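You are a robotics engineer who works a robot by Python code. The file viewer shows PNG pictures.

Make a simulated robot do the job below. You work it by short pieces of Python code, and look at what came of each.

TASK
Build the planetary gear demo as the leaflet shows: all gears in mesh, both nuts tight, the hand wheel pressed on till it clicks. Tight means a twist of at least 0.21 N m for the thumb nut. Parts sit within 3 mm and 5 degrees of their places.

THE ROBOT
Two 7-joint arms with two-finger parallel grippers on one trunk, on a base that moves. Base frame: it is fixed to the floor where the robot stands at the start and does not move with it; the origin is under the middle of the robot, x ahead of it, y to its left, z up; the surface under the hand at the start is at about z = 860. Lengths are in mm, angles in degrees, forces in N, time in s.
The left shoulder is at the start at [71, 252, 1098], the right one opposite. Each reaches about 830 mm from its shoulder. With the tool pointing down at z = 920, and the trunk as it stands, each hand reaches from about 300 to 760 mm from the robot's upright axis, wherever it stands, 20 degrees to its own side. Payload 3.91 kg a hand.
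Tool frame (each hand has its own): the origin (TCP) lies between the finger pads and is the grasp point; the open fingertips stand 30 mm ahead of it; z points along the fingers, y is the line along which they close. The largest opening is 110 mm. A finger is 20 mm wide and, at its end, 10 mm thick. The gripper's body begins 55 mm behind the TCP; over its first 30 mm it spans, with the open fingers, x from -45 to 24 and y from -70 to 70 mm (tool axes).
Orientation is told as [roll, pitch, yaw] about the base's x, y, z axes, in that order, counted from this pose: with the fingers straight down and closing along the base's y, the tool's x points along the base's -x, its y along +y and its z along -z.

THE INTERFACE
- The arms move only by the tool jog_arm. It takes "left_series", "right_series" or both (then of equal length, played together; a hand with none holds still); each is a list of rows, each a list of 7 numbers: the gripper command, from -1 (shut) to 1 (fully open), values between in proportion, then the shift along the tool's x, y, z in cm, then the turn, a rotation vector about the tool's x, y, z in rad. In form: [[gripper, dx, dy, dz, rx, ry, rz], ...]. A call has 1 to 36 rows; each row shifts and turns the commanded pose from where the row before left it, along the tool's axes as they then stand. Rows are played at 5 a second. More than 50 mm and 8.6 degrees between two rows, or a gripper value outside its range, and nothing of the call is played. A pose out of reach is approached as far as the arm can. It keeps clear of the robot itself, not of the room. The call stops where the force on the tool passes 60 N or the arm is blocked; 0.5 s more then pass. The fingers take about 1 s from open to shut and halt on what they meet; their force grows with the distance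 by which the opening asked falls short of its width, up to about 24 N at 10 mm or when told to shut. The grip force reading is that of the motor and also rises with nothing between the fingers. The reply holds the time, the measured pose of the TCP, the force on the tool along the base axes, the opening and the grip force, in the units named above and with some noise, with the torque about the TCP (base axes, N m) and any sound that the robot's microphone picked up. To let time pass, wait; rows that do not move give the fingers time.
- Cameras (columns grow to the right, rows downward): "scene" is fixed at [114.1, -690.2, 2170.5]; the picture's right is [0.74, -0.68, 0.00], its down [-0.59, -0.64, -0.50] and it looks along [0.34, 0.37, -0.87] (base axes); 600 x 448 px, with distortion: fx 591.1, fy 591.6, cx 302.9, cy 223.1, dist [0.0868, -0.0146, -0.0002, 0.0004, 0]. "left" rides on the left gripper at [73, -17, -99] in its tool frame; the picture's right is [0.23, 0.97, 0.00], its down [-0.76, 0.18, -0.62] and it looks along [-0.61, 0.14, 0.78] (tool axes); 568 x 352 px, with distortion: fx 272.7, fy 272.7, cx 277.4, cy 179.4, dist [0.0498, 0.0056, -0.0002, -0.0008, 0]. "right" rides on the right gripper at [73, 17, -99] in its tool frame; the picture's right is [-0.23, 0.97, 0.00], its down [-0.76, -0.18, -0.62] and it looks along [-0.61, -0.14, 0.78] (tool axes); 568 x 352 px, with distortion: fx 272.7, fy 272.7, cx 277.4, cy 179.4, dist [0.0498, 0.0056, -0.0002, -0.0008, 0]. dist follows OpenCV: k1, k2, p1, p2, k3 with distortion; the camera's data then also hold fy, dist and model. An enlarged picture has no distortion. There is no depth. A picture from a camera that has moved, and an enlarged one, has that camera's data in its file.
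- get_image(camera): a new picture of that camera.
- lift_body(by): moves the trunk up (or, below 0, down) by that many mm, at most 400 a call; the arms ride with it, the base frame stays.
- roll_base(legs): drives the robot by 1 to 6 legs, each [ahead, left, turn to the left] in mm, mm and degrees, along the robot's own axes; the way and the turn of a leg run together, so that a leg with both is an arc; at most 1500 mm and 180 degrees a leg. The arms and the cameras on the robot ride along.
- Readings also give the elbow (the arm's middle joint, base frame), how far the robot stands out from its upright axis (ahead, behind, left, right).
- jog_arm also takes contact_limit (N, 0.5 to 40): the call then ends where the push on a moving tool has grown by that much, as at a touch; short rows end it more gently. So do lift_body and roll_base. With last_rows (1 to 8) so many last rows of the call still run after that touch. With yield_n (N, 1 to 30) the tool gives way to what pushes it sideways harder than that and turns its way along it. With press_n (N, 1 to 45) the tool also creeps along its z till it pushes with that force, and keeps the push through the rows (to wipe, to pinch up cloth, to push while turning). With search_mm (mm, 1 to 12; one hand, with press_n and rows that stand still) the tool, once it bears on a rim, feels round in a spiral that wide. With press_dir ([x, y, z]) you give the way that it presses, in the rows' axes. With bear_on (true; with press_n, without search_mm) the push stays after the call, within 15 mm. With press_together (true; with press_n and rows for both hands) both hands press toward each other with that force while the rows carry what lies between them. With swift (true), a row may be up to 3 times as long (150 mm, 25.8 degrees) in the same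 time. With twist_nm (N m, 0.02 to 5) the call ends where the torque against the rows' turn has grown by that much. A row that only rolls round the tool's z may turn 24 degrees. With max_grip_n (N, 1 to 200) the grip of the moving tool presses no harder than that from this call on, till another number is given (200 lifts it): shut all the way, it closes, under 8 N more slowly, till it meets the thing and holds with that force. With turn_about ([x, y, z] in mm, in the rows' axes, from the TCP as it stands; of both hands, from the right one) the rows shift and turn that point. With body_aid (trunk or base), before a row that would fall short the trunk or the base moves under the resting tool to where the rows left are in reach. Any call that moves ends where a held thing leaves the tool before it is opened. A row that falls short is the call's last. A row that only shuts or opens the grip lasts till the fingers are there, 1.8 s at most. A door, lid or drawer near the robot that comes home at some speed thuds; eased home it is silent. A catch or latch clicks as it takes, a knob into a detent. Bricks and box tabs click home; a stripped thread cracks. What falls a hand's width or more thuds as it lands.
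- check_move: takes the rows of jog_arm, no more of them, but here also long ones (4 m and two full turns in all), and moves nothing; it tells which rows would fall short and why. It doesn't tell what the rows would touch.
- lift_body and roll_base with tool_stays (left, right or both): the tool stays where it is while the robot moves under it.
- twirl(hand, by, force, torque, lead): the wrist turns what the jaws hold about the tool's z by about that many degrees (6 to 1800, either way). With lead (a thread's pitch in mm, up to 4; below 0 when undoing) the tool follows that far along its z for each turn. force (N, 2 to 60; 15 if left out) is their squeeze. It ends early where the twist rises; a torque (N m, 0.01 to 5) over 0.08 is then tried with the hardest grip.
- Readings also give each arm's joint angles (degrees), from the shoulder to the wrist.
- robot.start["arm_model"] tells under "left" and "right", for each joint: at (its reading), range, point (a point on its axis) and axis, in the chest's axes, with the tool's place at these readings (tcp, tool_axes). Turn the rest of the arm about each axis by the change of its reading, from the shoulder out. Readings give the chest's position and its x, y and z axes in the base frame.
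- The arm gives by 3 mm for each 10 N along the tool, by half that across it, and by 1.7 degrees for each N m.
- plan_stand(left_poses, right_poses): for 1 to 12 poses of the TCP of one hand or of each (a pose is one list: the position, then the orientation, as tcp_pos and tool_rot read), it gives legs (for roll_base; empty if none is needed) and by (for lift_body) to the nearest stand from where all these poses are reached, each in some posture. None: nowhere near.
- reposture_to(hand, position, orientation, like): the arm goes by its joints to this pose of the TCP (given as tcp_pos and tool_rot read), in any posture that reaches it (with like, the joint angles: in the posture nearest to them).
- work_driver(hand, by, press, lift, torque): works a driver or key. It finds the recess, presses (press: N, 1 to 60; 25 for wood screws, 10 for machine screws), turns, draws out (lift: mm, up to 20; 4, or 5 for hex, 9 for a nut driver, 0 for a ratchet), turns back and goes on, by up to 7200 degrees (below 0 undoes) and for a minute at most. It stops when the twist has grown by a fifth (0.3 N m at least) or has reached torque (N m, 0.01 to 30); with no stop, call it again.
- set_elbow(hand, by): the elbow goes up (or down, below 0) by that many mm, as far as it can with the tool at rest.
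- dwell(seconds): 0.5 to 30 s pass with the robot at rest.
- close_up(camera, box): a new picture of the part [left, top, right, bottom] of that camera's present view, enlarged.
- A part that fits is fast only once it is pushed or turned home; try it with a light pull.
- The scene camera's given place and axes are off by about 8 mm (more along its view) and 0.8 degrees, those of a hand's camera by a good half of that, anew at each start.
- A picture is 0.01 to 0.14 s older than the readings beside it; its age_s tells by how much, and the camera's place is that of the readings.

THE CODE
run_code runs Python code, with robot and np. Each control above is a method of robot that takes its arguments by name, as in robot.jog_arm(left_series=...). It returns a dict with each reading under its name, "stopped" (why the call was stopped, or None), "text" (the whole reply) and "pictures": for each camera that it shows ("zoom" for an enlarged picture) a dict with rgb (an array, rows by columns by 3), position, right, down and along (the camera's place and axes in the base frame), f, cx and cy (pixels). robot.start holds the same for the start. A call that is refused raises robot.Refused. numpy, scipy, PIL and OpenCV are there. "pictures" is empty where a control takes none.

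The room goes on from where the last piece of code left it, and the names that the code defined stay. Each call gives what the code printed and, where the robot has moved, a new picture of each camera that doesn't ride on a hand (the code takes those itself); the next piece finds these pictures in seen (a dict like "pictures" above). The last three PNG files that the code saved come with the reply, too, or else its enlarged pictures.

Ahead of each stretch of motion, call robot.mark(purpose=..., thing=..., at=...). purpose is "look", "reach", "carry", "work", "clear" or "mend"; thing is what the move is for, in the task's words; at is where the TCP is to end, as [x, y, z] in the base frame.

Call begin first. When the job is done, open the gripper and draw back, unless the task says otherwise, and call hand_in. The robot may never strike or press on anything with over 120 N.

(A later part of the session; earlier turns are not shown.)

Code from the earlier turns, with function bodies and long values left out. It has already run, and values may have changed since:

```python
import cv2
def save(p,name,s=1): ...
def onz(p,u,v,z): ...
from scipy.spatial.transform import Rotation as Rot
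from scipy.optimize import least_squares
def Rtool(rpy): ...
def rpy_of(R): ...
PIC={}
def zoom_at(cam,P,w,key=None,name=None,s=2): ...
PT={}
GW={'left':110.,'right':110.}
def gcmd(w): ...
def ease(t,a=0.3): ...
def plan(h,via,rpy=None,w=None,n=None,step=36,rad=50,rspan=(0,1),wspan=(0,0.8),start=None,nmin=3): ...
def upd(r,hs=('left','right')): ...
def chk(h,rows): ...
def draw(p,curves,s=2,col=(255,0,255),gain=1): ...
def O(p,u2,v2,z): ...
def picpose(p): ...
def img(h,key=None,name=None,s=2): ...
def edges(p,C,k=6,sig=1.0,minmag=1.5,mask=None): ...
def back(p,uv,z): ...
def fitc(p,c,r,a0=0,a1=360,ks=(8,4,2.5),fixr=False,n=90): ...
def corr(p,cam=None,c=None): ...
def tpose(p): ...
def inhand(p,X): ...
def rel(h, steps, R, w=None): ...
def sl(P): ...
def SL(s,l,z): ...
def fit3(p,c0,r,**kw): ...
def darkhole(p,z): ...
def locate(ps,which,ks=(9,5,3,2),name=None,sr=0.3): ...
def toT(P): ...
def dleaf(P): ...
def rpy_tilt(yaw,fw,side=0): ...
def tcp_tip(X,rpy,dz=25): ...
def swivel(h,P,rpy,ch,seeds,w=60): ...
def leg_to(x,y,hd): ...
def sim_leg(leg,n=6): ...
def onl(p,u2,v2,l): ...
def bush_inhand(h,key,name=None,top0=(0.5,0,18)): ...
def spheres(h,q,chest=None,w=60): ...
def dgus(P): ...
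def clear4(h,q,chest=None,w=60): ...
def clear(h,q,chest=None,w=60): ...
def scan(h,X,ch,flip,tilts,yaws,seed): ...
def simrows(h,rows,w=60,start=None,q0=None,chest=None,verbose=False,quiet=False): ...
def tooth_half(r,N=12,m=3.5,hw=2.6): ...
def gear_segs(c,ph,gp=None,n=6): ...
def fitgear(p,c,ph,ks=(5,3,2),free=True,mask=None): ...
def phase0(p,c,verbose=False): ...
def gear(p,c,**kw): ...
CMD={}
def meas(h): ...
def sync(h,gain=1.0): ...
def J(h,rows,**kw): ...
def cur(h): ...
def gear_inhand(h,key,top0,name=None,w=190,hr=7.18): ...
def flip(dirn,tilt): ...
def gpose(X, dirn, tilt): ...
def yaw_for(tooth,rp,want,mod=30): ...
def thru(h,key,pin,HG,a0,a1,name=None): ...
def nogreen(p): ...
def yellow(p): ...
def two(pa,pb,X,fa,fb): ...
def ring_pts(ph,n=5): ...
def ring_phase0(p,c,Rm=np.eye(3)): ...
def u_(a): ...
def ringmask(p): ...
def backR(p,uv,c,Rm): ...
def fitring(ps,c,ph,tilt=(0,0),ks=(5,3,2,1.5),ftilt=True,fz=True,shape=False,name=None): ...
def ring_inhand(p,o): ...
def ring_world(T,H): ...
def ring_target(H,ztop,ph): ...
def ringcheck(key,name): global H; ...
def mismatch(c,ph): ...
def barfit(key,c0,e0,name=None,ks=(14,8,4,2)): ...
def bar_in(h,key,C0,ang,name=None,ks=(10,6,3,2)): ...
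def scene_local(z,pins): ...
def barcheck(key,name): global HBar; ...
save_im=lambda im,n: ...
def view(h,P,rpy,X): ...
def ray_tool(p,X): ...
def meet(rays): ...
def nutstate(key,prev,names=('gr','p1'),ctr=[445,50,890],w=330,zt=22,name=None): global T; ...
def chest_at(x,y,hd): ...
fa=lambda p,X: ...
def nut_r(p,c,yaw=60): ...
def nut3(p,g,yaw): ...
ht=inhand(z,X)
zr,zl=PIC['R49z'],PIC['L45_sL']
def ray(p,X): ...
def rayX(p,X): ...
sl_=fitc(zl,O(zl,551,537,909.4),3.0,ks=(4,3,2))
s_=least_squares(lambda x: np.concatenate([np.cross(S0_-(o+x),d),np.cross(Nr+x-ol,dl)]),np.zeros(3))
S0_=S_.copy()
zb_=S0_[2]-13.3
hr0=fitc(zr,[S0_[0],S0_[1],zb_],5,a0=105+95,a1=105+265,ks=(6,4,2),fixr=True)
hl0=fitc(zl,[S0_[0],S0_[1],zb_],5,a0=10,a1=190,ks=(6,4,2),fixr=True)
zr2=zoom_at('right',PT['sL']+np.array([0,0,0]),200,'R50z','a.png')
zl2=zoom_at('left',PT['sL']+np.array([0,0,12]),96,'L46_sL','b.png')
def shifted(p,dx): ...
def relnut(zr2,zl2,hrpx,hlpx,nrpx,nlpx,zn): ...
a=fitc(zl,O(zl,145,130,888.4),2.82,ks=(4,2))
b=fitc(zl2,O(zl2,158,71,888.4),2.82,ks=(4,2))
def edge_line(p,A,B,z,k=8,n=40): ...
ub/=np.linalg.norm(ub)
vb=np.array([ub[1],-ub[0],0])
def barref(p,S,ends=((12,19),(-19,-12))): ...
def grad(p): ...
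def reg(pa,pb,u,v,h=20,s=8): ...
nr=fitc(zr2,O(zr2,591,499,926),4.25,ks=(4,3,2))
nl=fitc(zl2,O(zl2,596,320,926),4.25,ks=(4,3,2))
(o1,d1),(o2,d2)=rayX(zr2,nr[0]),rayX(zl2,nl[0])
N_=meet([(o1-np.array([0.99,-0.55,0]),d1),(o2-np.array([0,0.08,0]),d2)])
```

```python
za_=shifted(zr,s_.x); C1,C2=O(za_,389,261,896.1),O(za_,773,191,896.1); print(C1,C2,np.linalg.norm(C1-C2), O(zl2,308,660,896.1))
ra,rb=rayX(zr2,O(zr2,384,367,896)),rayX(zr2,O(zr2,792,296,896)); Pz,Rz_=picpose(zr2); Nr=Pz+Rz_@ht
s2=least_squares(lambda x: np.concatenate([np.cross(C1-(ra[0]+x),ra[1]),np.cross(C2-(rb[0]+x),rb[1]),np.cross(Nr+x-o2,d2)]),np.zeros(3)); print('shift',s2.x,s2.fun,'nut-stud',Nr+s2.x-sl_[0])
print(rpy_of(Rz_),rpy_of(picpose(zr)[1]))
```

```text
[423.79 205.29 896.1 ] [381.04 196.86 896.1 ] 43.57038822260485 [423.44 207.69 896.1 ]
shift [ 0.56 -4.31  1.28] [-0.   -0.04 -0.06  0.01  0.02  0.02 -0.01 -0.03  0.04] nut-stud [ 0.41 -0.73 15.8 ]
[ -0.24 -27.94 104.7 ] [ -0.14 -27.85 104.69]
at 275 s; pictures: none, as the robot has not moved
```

```python
r=J('right',rel('right',[(-0.4,0.85,-1.2),(0,0,-1.2),(0,0,-1.2)]+[(0,0,-1.6)]*3+[(0,0,-1.1)]*6,CMD['right'][1]),contact_limit=3)
zr3=zoom_at('right',PT['sL']+np.array([0,0,0]),200,'R51z','a.png')
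zl3=zoom_at('left',PT['sL']+np.array([0,0,6]),96,'L47_sL','b.png'); zl3['d']=zl['d'].copy()
```

```text
right [406.4, 181.0, 939.7] [-0.3, -27.8, 104.7] F [0.5, -0.6, -0.9] T [-0.03, 0.01, -0.01] w 28.2 g 24.5 q [118.9, 6.0, -88.1, 96.3, 93.6, -64.3, -9.2]
  t 276.6 stopped: stopped in row 4 (right hand): the force on the tool changed by as much as was asked; the commanded pose now lies on the row's line, as far along as the tool got {"right joints allow a turn about the tool's z of": [180.0, -160.0], 'stopped in row 4 (right hand)': "the force on the tool changed by as much as was asked; the commanded pose now lies on the row's line, as far along as the tool got"}
at 277 s; pictures: scene, a.png, b.png
```

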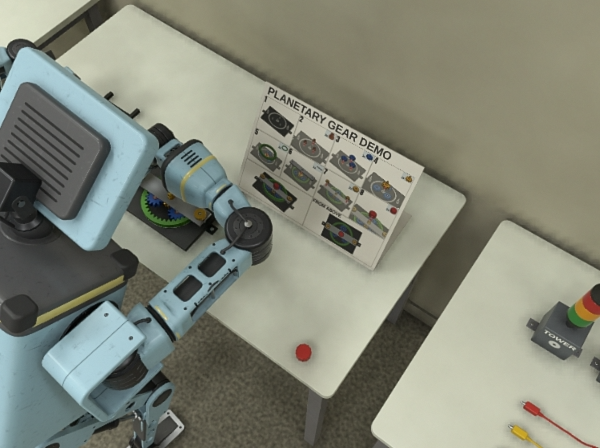

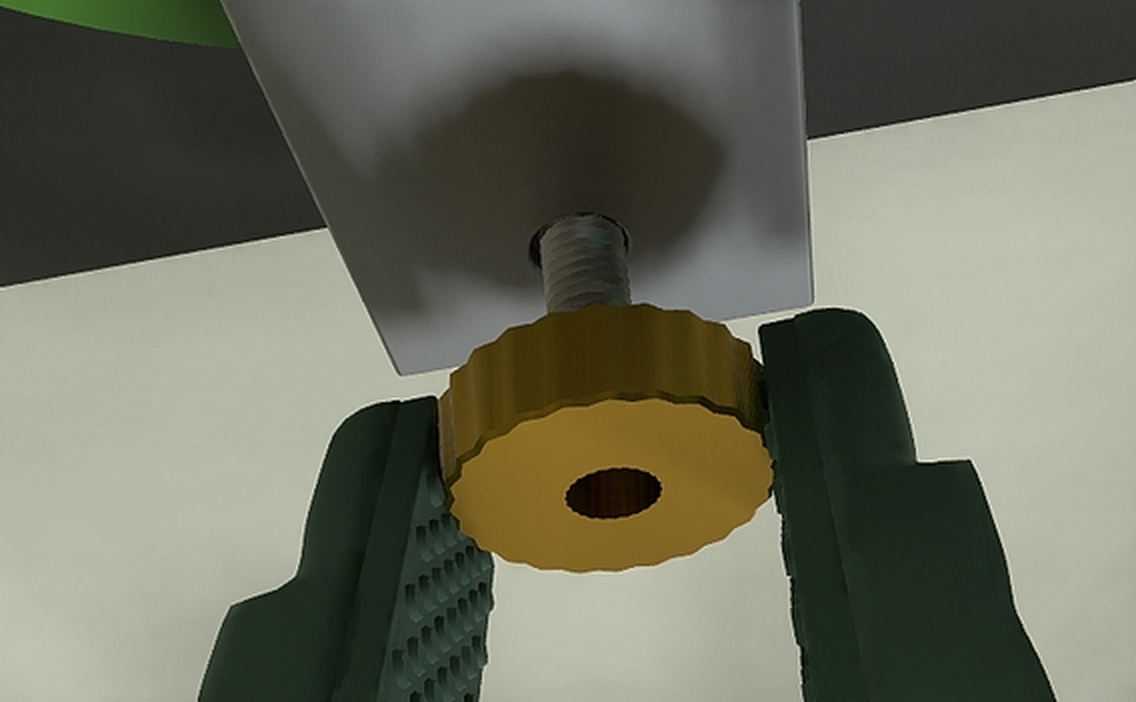

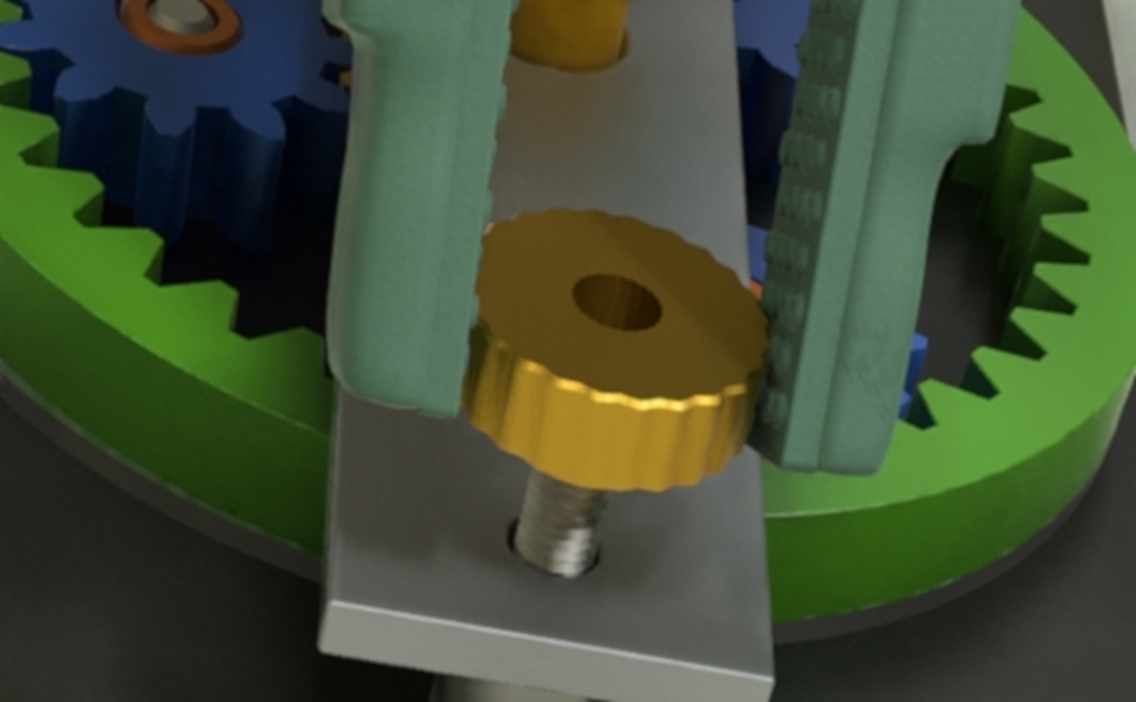

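```python
def track(pa,pb,ua,va,ub_,vb_,h=10,s=6):
    # 2x pixel of a corner in pa and a guess in pb -> refined 2x pixel in pb
    ga,gb=grad(pa),grad(pb); u,v,u2,v2=[int(round((x-.5)/2)) for x in (ua,va,ub_,vb_)]
    m=cv2.matchTemplate(gb[v2-h-s:v2+h+s,u2-h-s:u2+h+s],ga[v-h:v+h,u-h:u+h],cv2.TM_CCOEFF_NORMED); m=cv2.resize(m,None,fx=10,fy=10,interpolation=cv2.INTER_CUBIC)
    i,j=np.unravel_index(m.argmax(),m.shape); return ua+2*((j-4.5)/10-s+u2-u),va+2*((i-4.5)/10-s+v2-v)
def nut_off(zr_,zl_,c1,c2,nlpx,zn):
    a,b=track(zr,zr_,389,261,*c1),track(zr,zr_,773,191,*c2); print(a,b)
    e=reg(zl,zl_,480,250); sh=onz(corr(zl_),480+e[0],250+e[1],888)-onz(corr(zl),480,250,888); print('left shift',sh,e[2])
    nl=fitc(zl_,O(zl_,*nlpx,zn),4.25,ks=(4,3,2)); o2,d2=rayX(zl_,nl[0]); o2=o2-sh
    ra,rb=rayX(zr_,O(zr_,*a,896)),rayX(zr_,O(zr_,*b,896)); Pz,Rz_=picpose(zr_); Nr=Pz+Rz_@ht
    print('in hand',inhand(zr_,fitc(zr_,Nr,4.25,ks=(4,3,2))[0]))
    s2=least_squares(lambda x: np.concatenate([np.cross(C1-(ra[0]+x),ra[1]),np.cross(C2-(rb[0]+x),rb[1]),np.cross(Nr+x-o2,d2)]),np.zeros(3)); print('shift',s2.x,abs(s2.fun).max())
    return Nr+s2.x-sl_[0]
print(nut_off(zr2,zl2,(384,367),(792,296),(596,320),926))
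print(nut_off(zr3,zl3,(400,375),(814,303),(617,301),922))
```

```text
(np.float64(384.7), np.float64(367.5)) (np.float64(792.1), np.float64(292.7))
left shift [0.04 0.07 0.  ] 1.0006648
in hand [ 0.18 -0.54 22.31]
shift [ 0.57 -4.21  1.37] 0.1896444999515836
[ 0.42 -0.63 15.9 ]
(np.float64(399.5), np.float64(375.9)) (np.float64(813.5), np.float64(310.3))
left shift [-0.02  0.07  0.  ] 1.0023587
in hand [ 0.19 -0.54 22.3 ]
shift [ 2.39 -4.57  0.06] 0.3252679798975322
[-0.32  0.48 12.79]
at 277 s; pictures: none, as the robot has not moved
```

```python
r=J('right',rel('right',[(0.3,-0.5,0),(0,0,-0.5),(0,0,-0.8)]+[(0,0,-1.2)]*8,CMD['right'][1]),contact_limit=3.5)
zr4=zoom_at('right',PT['sL']+np.array([0,0,0]),200,'R52z','a.png')
zl4=zoom_at('left',PT['sL']+np.array([0,0,6]),96,'L48_sL','b.png'); zl4['d']=zl['d'].copy()
```

```text
right [405.8, 180.6, 934.5] [-0.2, -27.9, 105.3] F [0.1, -0.3, 0.0] T [0.01, 0.03, 0.05] w 28.2 g 23.4 q [118.0, 6.1, -88.5, 96.2, 93.1, -63.9, -10.1]
  t 279.1 stopped: stopped in row 10 (right hand): the force on the tool changed by as much as was asked; the commanded pose now lies on the row's line, as far along as the tool got {"right joints allow a turn about the tool's z of": [180.0, -160.0], 'stopped in row 10 (right hand)': "the force on the tool changed by as much as was asked; the commanded pose now lies on the row's line, as far along as the tool got"}
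at 279 s; pictures: scene, a.png, b.png
```

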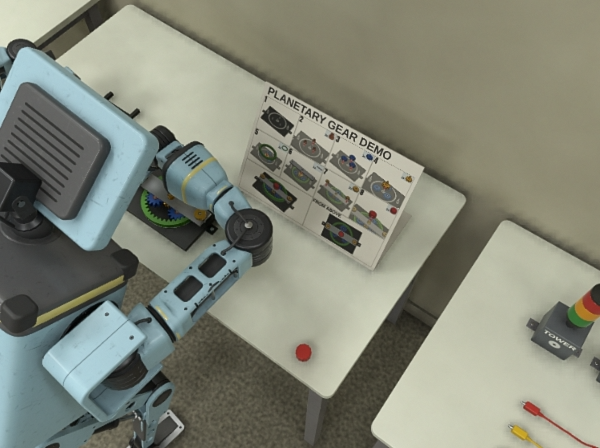

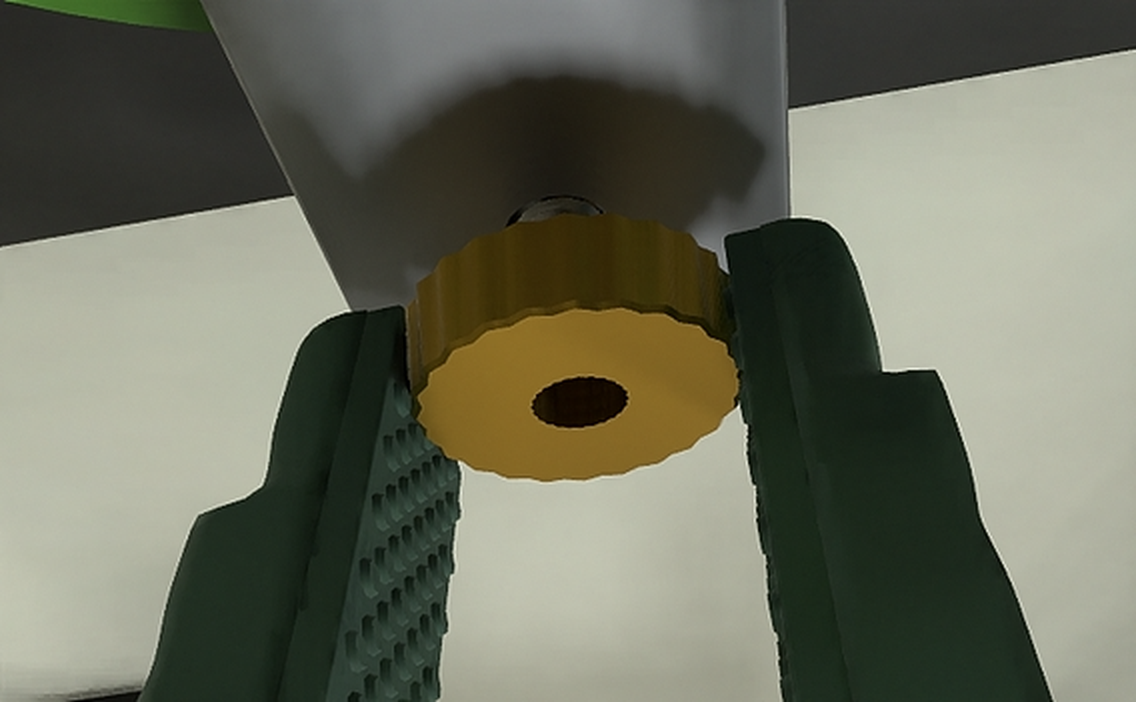

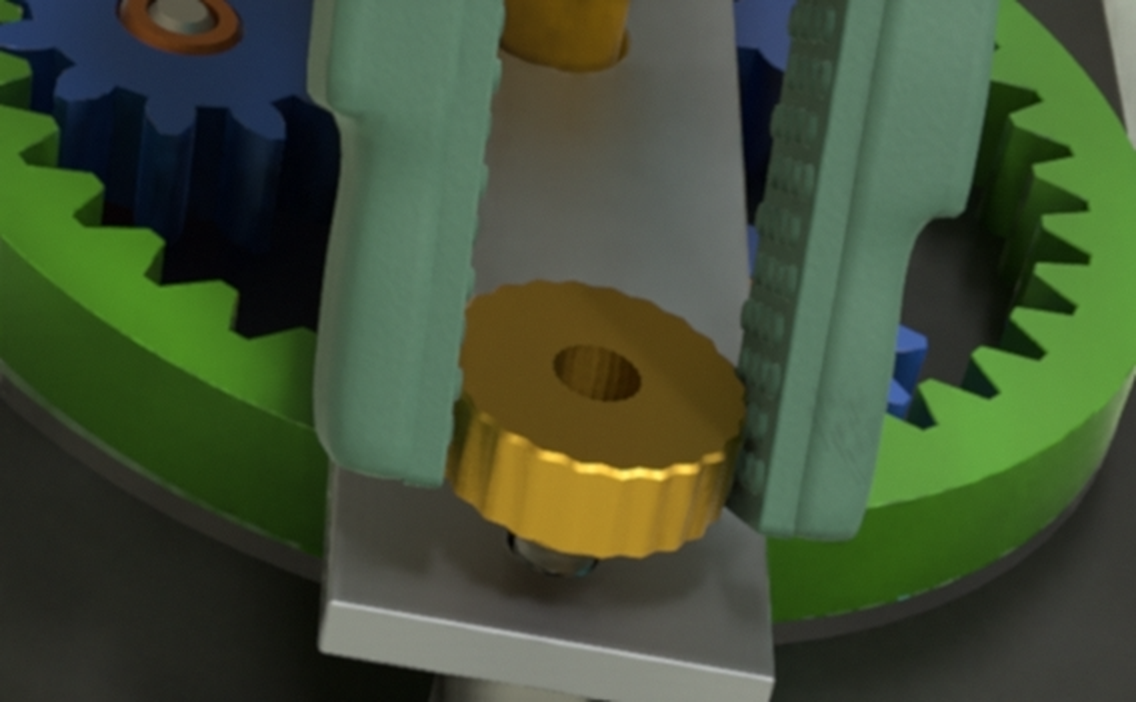

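```python
def nut_h(zl_,px):
    nl=fitc(zl_,O(zl_,*px,914),4.25,ks=(4,3,2)); return meet([rayX(zl_,nl[0]),(sl_[0],np.array([0,0,1.]))])-sl_[0]
print('nut top over stud tip',nut_h(zl4,(597,372)))
P,R=CMD['right']; print(P,rpy_of(R)); piv=P+R@ht; e0=rpy_of(R); e1=np.array([0,0,e0[2]+15]); h1=np.array([-0.35,-0.45,21.7])
rows=[[gcmd(42),0,0,0,0,0,0]]
for t in ease(np.arange(1,8)/7):
    Ri=Rtool(e0+(e1-e0)*t); Pi=piv-Ri@(ht+(h1-ht)*t)
    rows.append([gcmd(42)]+list(map(float,R.T@(Pi-P)/10))+list(map(float,Rot.from_matrix(R.T@Ri).as_rotvec()))); P,R=Pi,Ri
print(np.degrees(np.linalg.norm(np.array(rows)[:,4:],axis=1)))
c=robot.check_move(right_series=rows); print(c['text']); simrows('right',rows,w=42)
if 'every row' in c['text']:
    robot.mark(purpose='reach',thing='thumb nut',at=[float(x) for x in P])
    r=J('right',rows)
    z=zoom_at('right',PT['sL']+np.array([0,0,5]),150,'R53z','a.png'); P,R=picpose(z)
    X=nut3(z,P+R@h1,120); print('in hand',inhand(z,X),rpy_of(R))
    zl5=zoom_at('left',PT['sL']+np.array([0,0,6]),96,'L49_sL','b.png'); zl5['d']=zl['d'].copy(); img('left','L49','l.png')
```

```text
nut top over stud tip [0.01 0.   4.94]
[406.41 180.57 934.08] [ -0.14 -27.92 105.2 ]
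[0.   1.54 4.62 6.46 6.47 6.45 4.62 1.54]
every row is in reach
sim: max ik err 0.0, min leaflet 164 (row 0, sphere 6), wall 404, table 63 q end [128. -11. -95.  80.  99. -85. -24.] el [-193. -309. 1147.]
right [405.3, 189.8, 936.7] [0.4, -0.2, 120.1] F [0.5, -0.7, -0.2] T [0.0, -0.02, 0.01] w 42.2 g 0.0 q [126.6, -10.8, -93.4, 79.1, 98.0, -86.7, -24.6]
  t 281.3 stopped: None {"right joints allow a turn about the tool's z of": [130.0, -140.0]}
hole r 4.253 outer [14.14 14.43 14.72] k 1.0003 1.0041
in hand [ 0.29  1.22 21.93] [  0.48  -0.13 120.12]
at 281 s; pictures: scene, a.png, b.png, l.png
```

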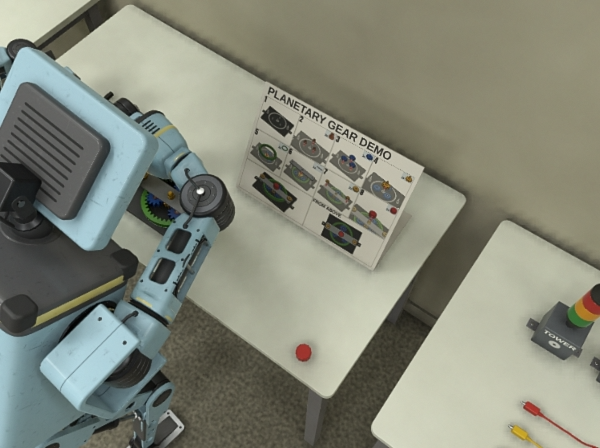

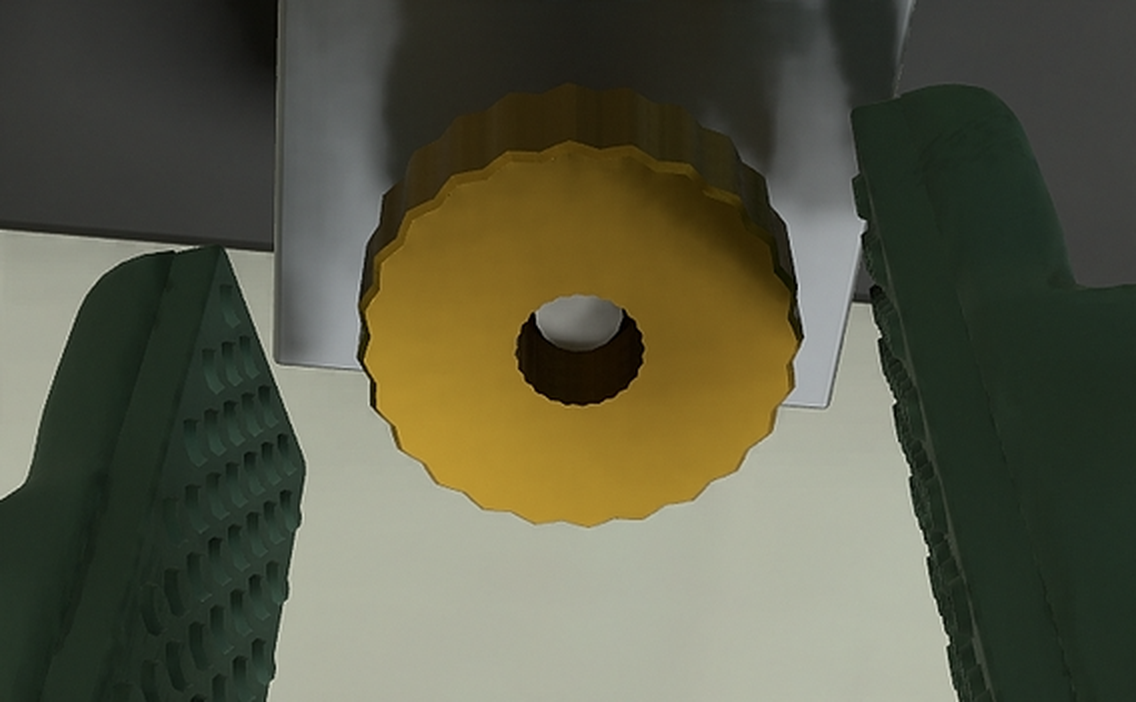

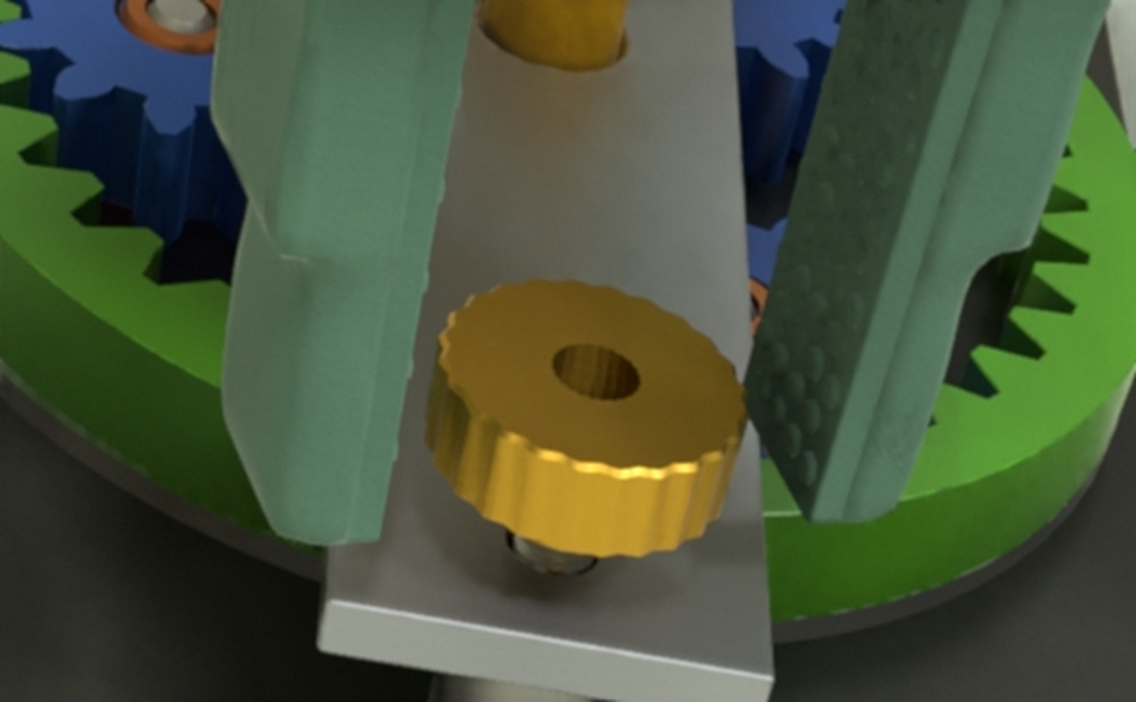

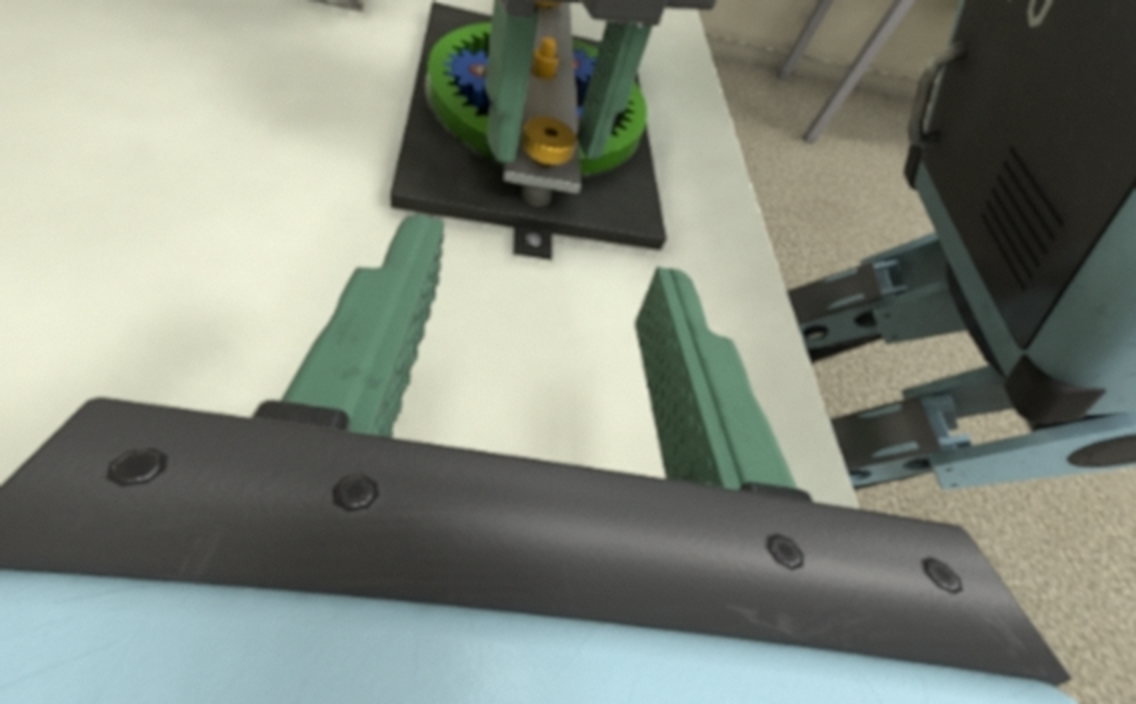

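```python
r=J('right',[[gcmd(38),0.06,0.16,0.0,0,0,0]])
z=zoom_at('right',PT['sL']+np.array([0,0,5]),150,'R54z'); P,R=picpose(z)
X=nut3(z,P+R@h1,120); hh=inhand(z,X); print('in hand',hh)
if np.linalg.norm(hh[:2]-h1[:2])<1.0:
    robot.mark(purpose='work',thing='thumb nut',at=[405.3,188.5,931.0])
    r=robot.twirl(hand='right',by=1800,force=15,torque=0.32,lead=1.25); upd(r,['right']); print(r['text'])
    sync('right'); GW['right']=r['right_width']
p=img('right','R55','r.png')
zl6=zoom_at('left',PT['sL'],96,'L50_sL','l.png'); zl6['d']=zl['d'].copy()
zoom_at('right',PT['sL'],150,'R55z','a.png')
```

```text
right [404.0, 188.2, 935.3] [0.5, -0.2, 120.2] F [0.8, 0.5, -0.5] T [0.0, 0.02, 0.03] w 38.5 g 0.1 q [126.6, -10.7, -93.4, 79.6, 98.0, -86.7, -24.3]
  t 282.0 stopped: None {"right joints allow a turn about the tool's z of": [140.0, -140.0]}
hole r 4.253 outer [14.13 14.43 14.74] k 0.9999 1.004
in hand [ 0.15 -0.45 21.88]
right [404.3, 187.0, 930.8] [0.4, 0.3, 83.0] F [0.1, 0.1, -0.7] T [0.0, 0.02, -0.02] w 45.4 g 0.0 q [102.3, -14.4, -68.1, 79.6, 67.8, -111.7, 9.4]
  t 345.2 stopped: the twist at the wrist rose to the torque asked for {'left_mean force': [-0.12, 0.02, -0.11], 'right_mean force': [-0.12, -0.23, 0.06], 'fingers rolled': 1472.0, 'strokes': 11}
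time: 345.2
left_tcp_pos: [385.2, 387.8, 991.3]
left_tool_rot: [-0.5, 73.6, 96.6]
left_wrist_force: [-0.7, -0.2, 0.2]
left_mean force: [-0.12, 0.02, -0.11]
left_ft_torque: [-0.01, 0.0, 0.03]
left_width: 55.7
left_finger_force: 0.0
left_joint angles: [133.3, 86.4, -114.2, 102.5, 164.7, -71.0, 84.3]
left_elbow: [63.9, 588.9, 1105.3]
right_tcp_pos: [404.3, 187.0, 930.8]
right_tool_rot: [0.4, 0.3, 83.0]
right_wrist_force: [0.1, 0.1, -0.7]
right_mean force: [-0.12, -0.23, 0.06]
right_ft_torque: [0.0, 0.02, -0.02]
right_width: 45.4
right_finger_force: 0.0
right_joint angles: [102.3, -14.4, -68.1, 79.6, 67.8, -111.7, 9.4]
right_elbow: [388.7, -102.0, 1018.0]
trunk travel left (down, up): [-367.0, 147.0]
robot x, y, heading: [0.9, -2.4, 6.1]
stands out: [480.0, 302.0, 643.0, 319.0]
chest position: [56.6, 3.7, 1112.4]
chest axes: [[0.8648, 0.0917, -0.4936], [-0.1054, 0.9944, 0.0], [0.4908, 0.052, 0.8697]]
fingers rolled: 1472.0
strokes: 11
stopped: the twist at the wrist rose to the torque asked for
at 345 s; pictures: scene, r.png, l.png, a.png
```

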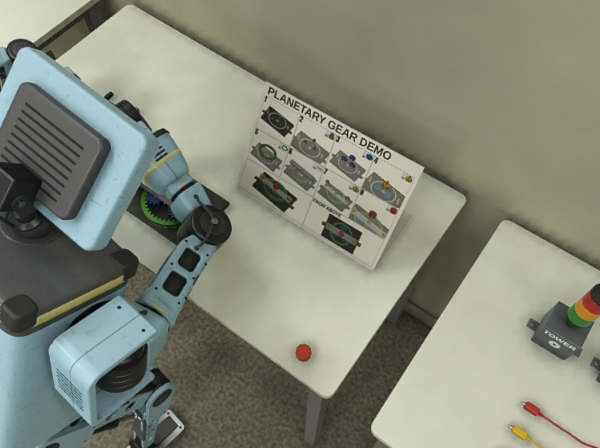

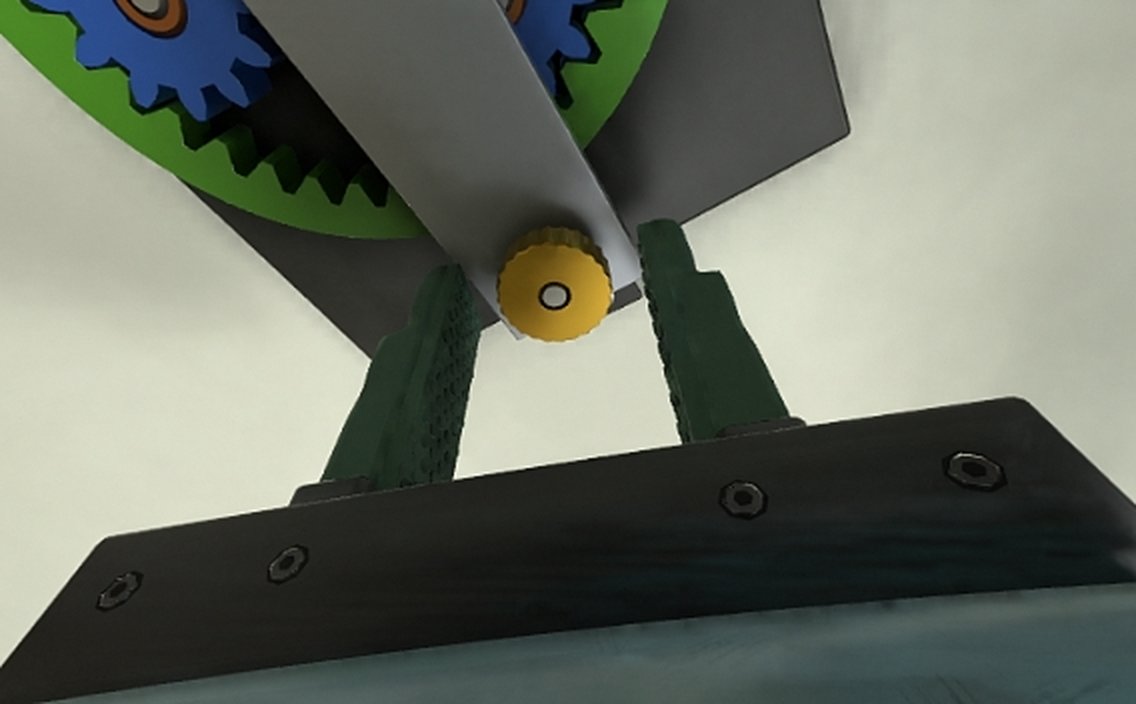

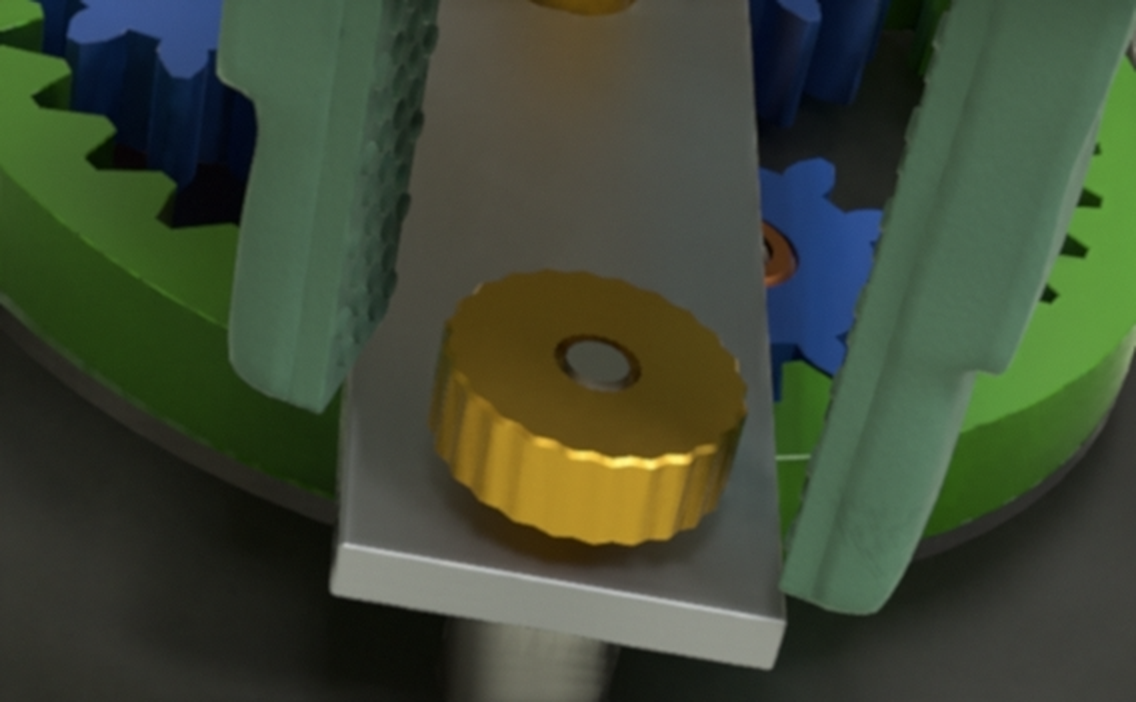

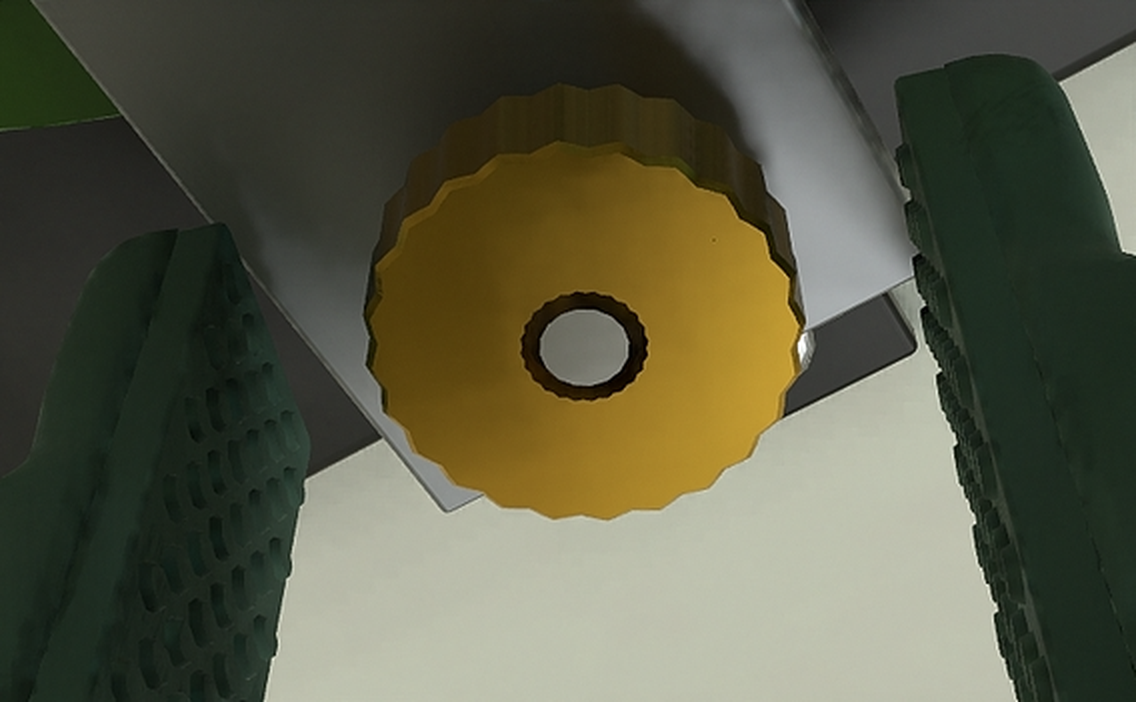

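```python
s=zoom_at('scene',[399,-415,875],100,'S30_wheel','s.png'); save(PIC['R19_wheel'],'a.png',2)
wz=PIC['R19_wheel']; print(picpose(wz))
rows=plan('right',[[405,175,985],[415,-150,995],[399,-400,975],[399,-415,942]],[0,0,55],w=60,rspan=(0.1,0.9),start=cur('right'),rad=80)
chk('right',rows); simrows('right',rows)
```

```text
(array([ 379.07, -291.16, 1008.38]), array([[-0.94, -0.34,  0.  ],
       [-0.34,  0.94, -0.  ],
       [-0.  , -0.  , -1.  ]]))
right 26 every row is in reach
sim: max ik err 0.0, min leaflet 159 (row 8, sphere 32), wall 407, table 63 q end [ 80.  96. -47. 125.  95. -91. -18.] el [-554.   80. 1127.]
at 345 s; pictures: scene, s.png, a.png
```

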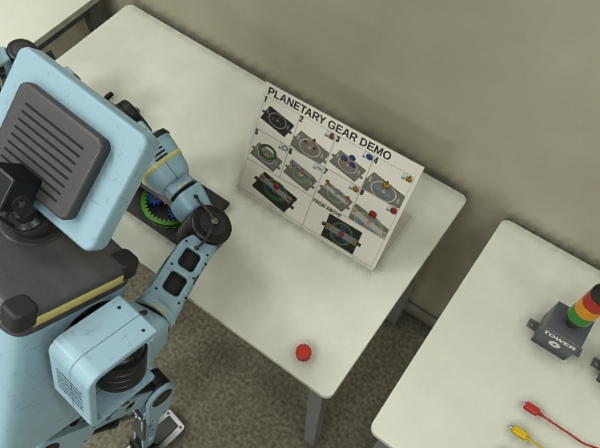

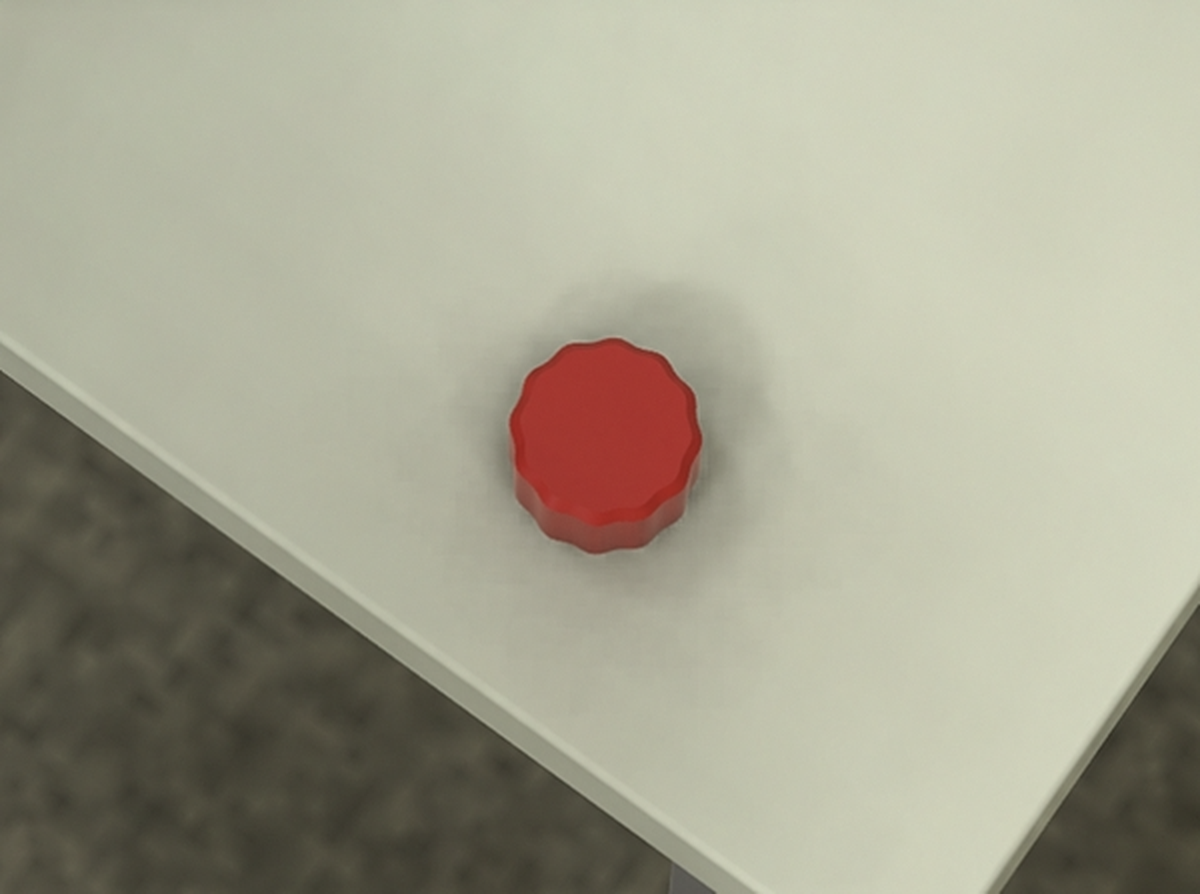

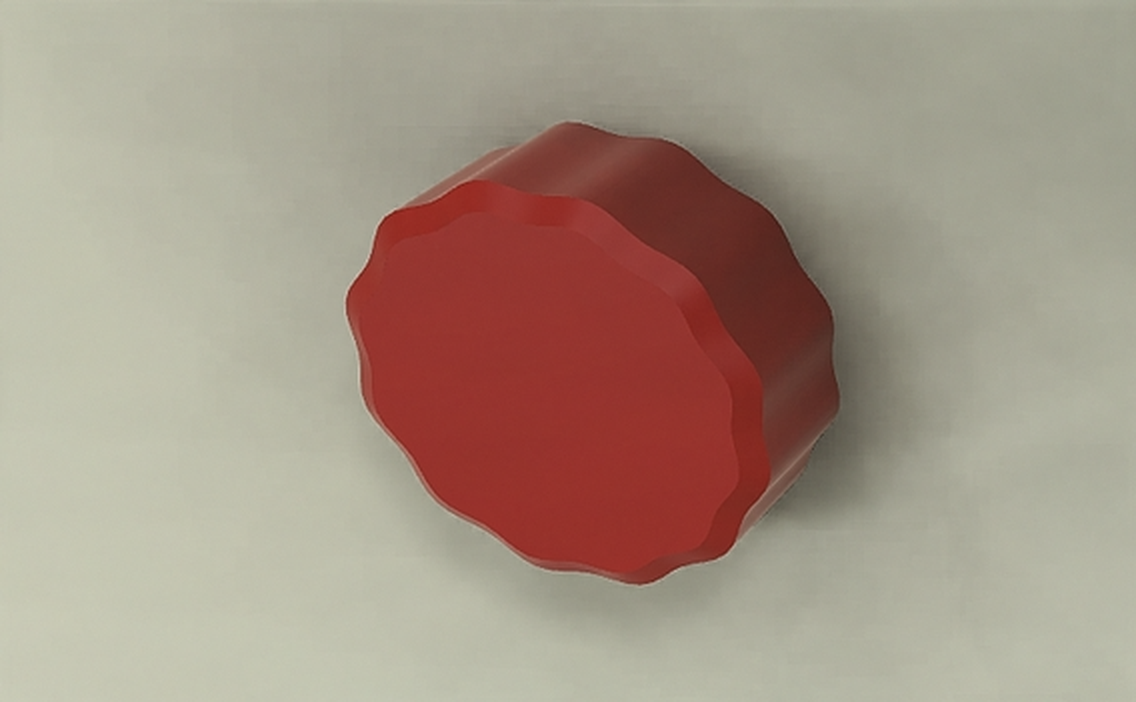

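```python
from scipy.ndimage import map_coordinates as _mc
def red_edge(p,skipgreen=True):
    im=cv2.GaussianBlur(p['rgb'].astype(np.float32),(0,0),0.6); s=4
    big=cv2.resize(im,None,fx=s,fy=s,interpolation=cv2.INTER_CUBIC)
    rd=(big[...,0]-big[...,1])/(big[...,0]+big[...,1]+8); m=((rd>0.2)&(big[...,2]>0.55*big[...,1])).astype(np.uint8)
    cs,_=cv2.findContours(m,cv2.RETR_EXTERNAL,cv2.CHAIN_APPROX_NONE); c=max(cs,key=cv2.contourArea)[::6,0]
    if skipgreen:
        g=((big[...,1]>1.18*big[...,0])&(big[...,2]>0.6*big[...,1])).astype(np.uint8); g=cv2.dilate(cv2.erode(g,np.ones((7,7))),np.ones((45,45))); c=c[g[c[:,1],c[:,0]]==0]
    H,W=m.shape; c=c[(c[:,0]>6)&(c[:,1]>6)&(c[:,0]<W-6)&(c[:,1]<H-6)]
    return (c-(s-1)/2)/s
def wheel_res(p,e,c,R0,a,ph,H):
    q=corr(p); o=q['position']; D=np.array(q['along'])+np.outer((e[:,0]-q['cx'])/q['f'],q['right'])+np.outer((e[:,1]-q['cy'])/q.get('fy',q['f']),q['down'])
    zs=c[2]+np.linspace(0,H,25); X=o[None,None,:2]+D[:,None,:2]*((zs[None,:]-o[2])/D[:,2:3])[...,None]-c[:2]
    return (np.linalg.norm(X,axis=2)-R0-a*np.cos(12*(np.arctan2(X[...,1],X[...,0])-np.radians(ph)))).min(1)
def wheel_curves(c,R0,a,ph,H):
    t=np.radians(np.arange(0,360,3)); r=R0+a*np.cos(12*(t-np.radians(ph)))
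    return [np.stack([c[0]+r*np.cos(t),c[1]+r*np.sin(t),0*t+c[2]+h],1) for h in (0,H)]
ims=[]
for k in ('R19_wheel','S30_wheel'):
    p=PIC[k]; e=red_edge(p)
    best=min((least_squares(lambda x:wheel_res(p,e,np.array([x[0],x[1],859]),*x[2:]),[399,-415,18,0.4,ph,17],loss='soft_l1',f_scale=0.3) for ph in (0,10,20)),key=lambda s:s.cost)
    print(k,best.x,np.median(abs(best.fun))); x=best.x
    save_im(draw(p,wheel_curves([x[0],x[1],859],*x[2:])),k+'.png')
```

```text
R19_wheel [ 401.2  -413.88   16.88   -0.38   25.6    19.01] 0.11965756197596042
S30_wheel [ 401.55 -413.62   16.87   -0.43   25.97   18.97] 0.1493827967273331
at 345 s; pictures: R19_wheel.png, S30_wheel.png
```

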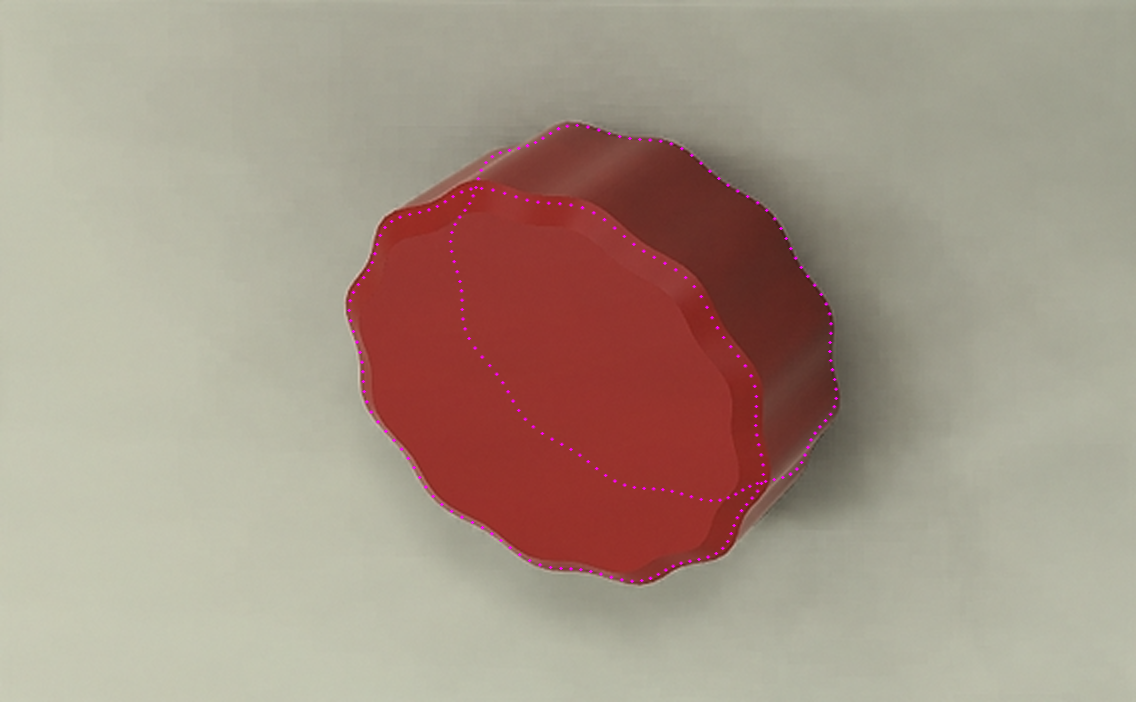

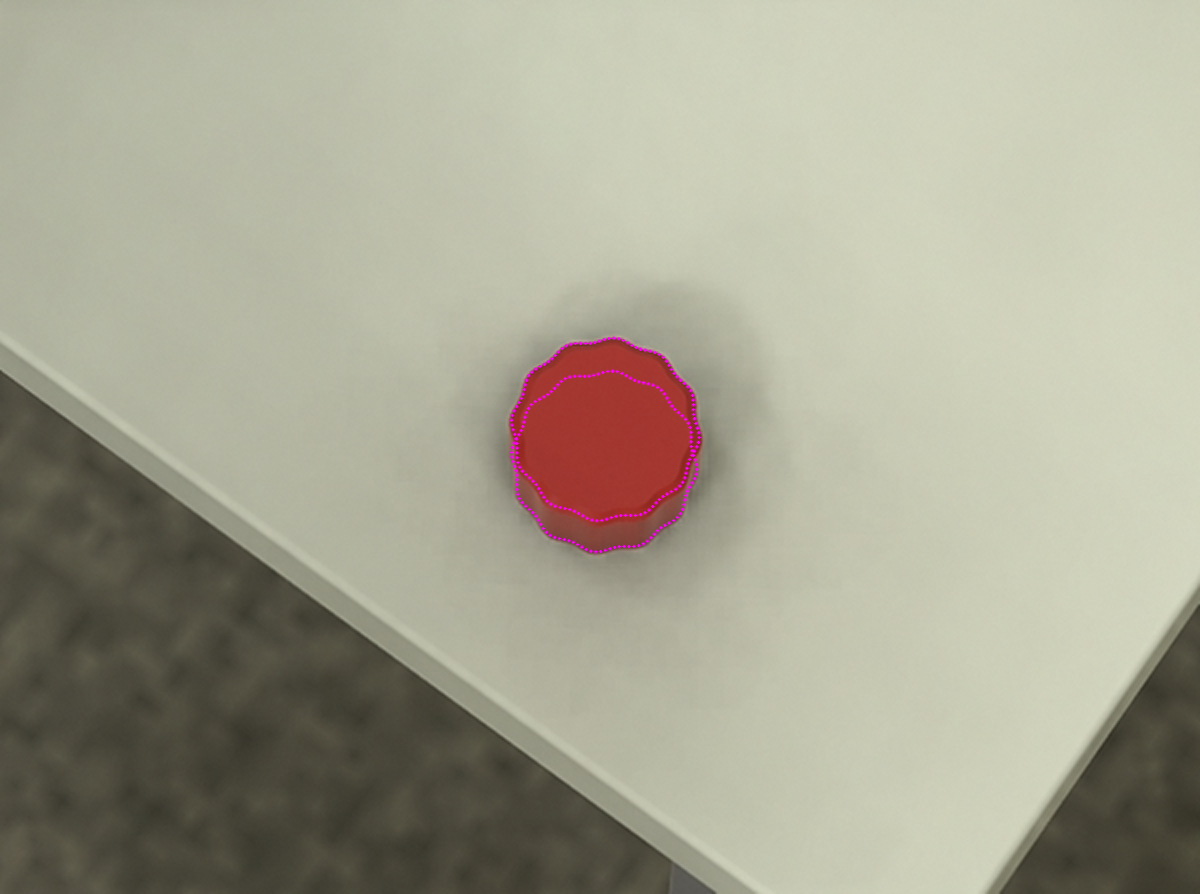

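```python
WM=[16.9,-0.42,25.8,19.0]; wc=np.array([401.3,-413.7,859.])
rows=plan('right',[[405,180,985],[415,-150,995],[401,-400,975],[401.3,-413.7,922]],[0,0,55.8],w=56,rspan=(0.1,0.9),start=cur('right'),rad=70)
c=robot.check_move(right_series=rows); print(c['text'])
robot.mark(purpose='reach',thing='hand wheel',at=[401.3,-413.7,892.5])
r=J('right',rows)
z=zoom_at('right',wc+[0,0,10],200,'R56z')
def wheel_fit(p,c0,ph,freez=True,name=None):
    e=red_edge(p)
    s=least_squares(lambda x:np.append(wheel_res(p,e,x[:3],WM[0],WM[1],x[3],WM[3]),(0 if freez else 100)*(x[2]-c0[2])),[*c0,ph],loss='soft_l1',f_scale=0.2)
    if name: save_im(draw(p,wheel_curves(s.x[:3],WM[0],WM[1],s.x[3],WM[3])),name)
    print('wheel',s.x,np.median(abs(s.fun)).round(2),len(e)); return s.x[:3],s.x[3]
X,ph=wheel_fit(z,wc,25.8,True,'a.png'); X2,_=wheel_fit(z,wc,25.8,False); print(inhand(z,X),inhand(z,X2))
```

```text
every row is in reach
right [401.9, -415.7, 921.5] [0.0, -0.3, 55.7] F [0.4, -0.2, -1.4] T [-0.02, 0.01, -0.07] w 54.1 g 0.1 q [108.5, 94.8, -77.5, 125.5, 91.7, -90.3, -18.8]
  t 350.9 stopped: None {"right joints allow a turn about the tool's z of": [190.0, -150.0]}
wheel [ 400.98 -416.91  859.07   25.71] 0.18 415
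wheel [ 401.01 -416.89  859.     25.71] 0.18 415
[ 1.92 -0.55 62.98] [ 1.88 -0.56 63.05]
at 351 s; pictures: scene, a.png
```

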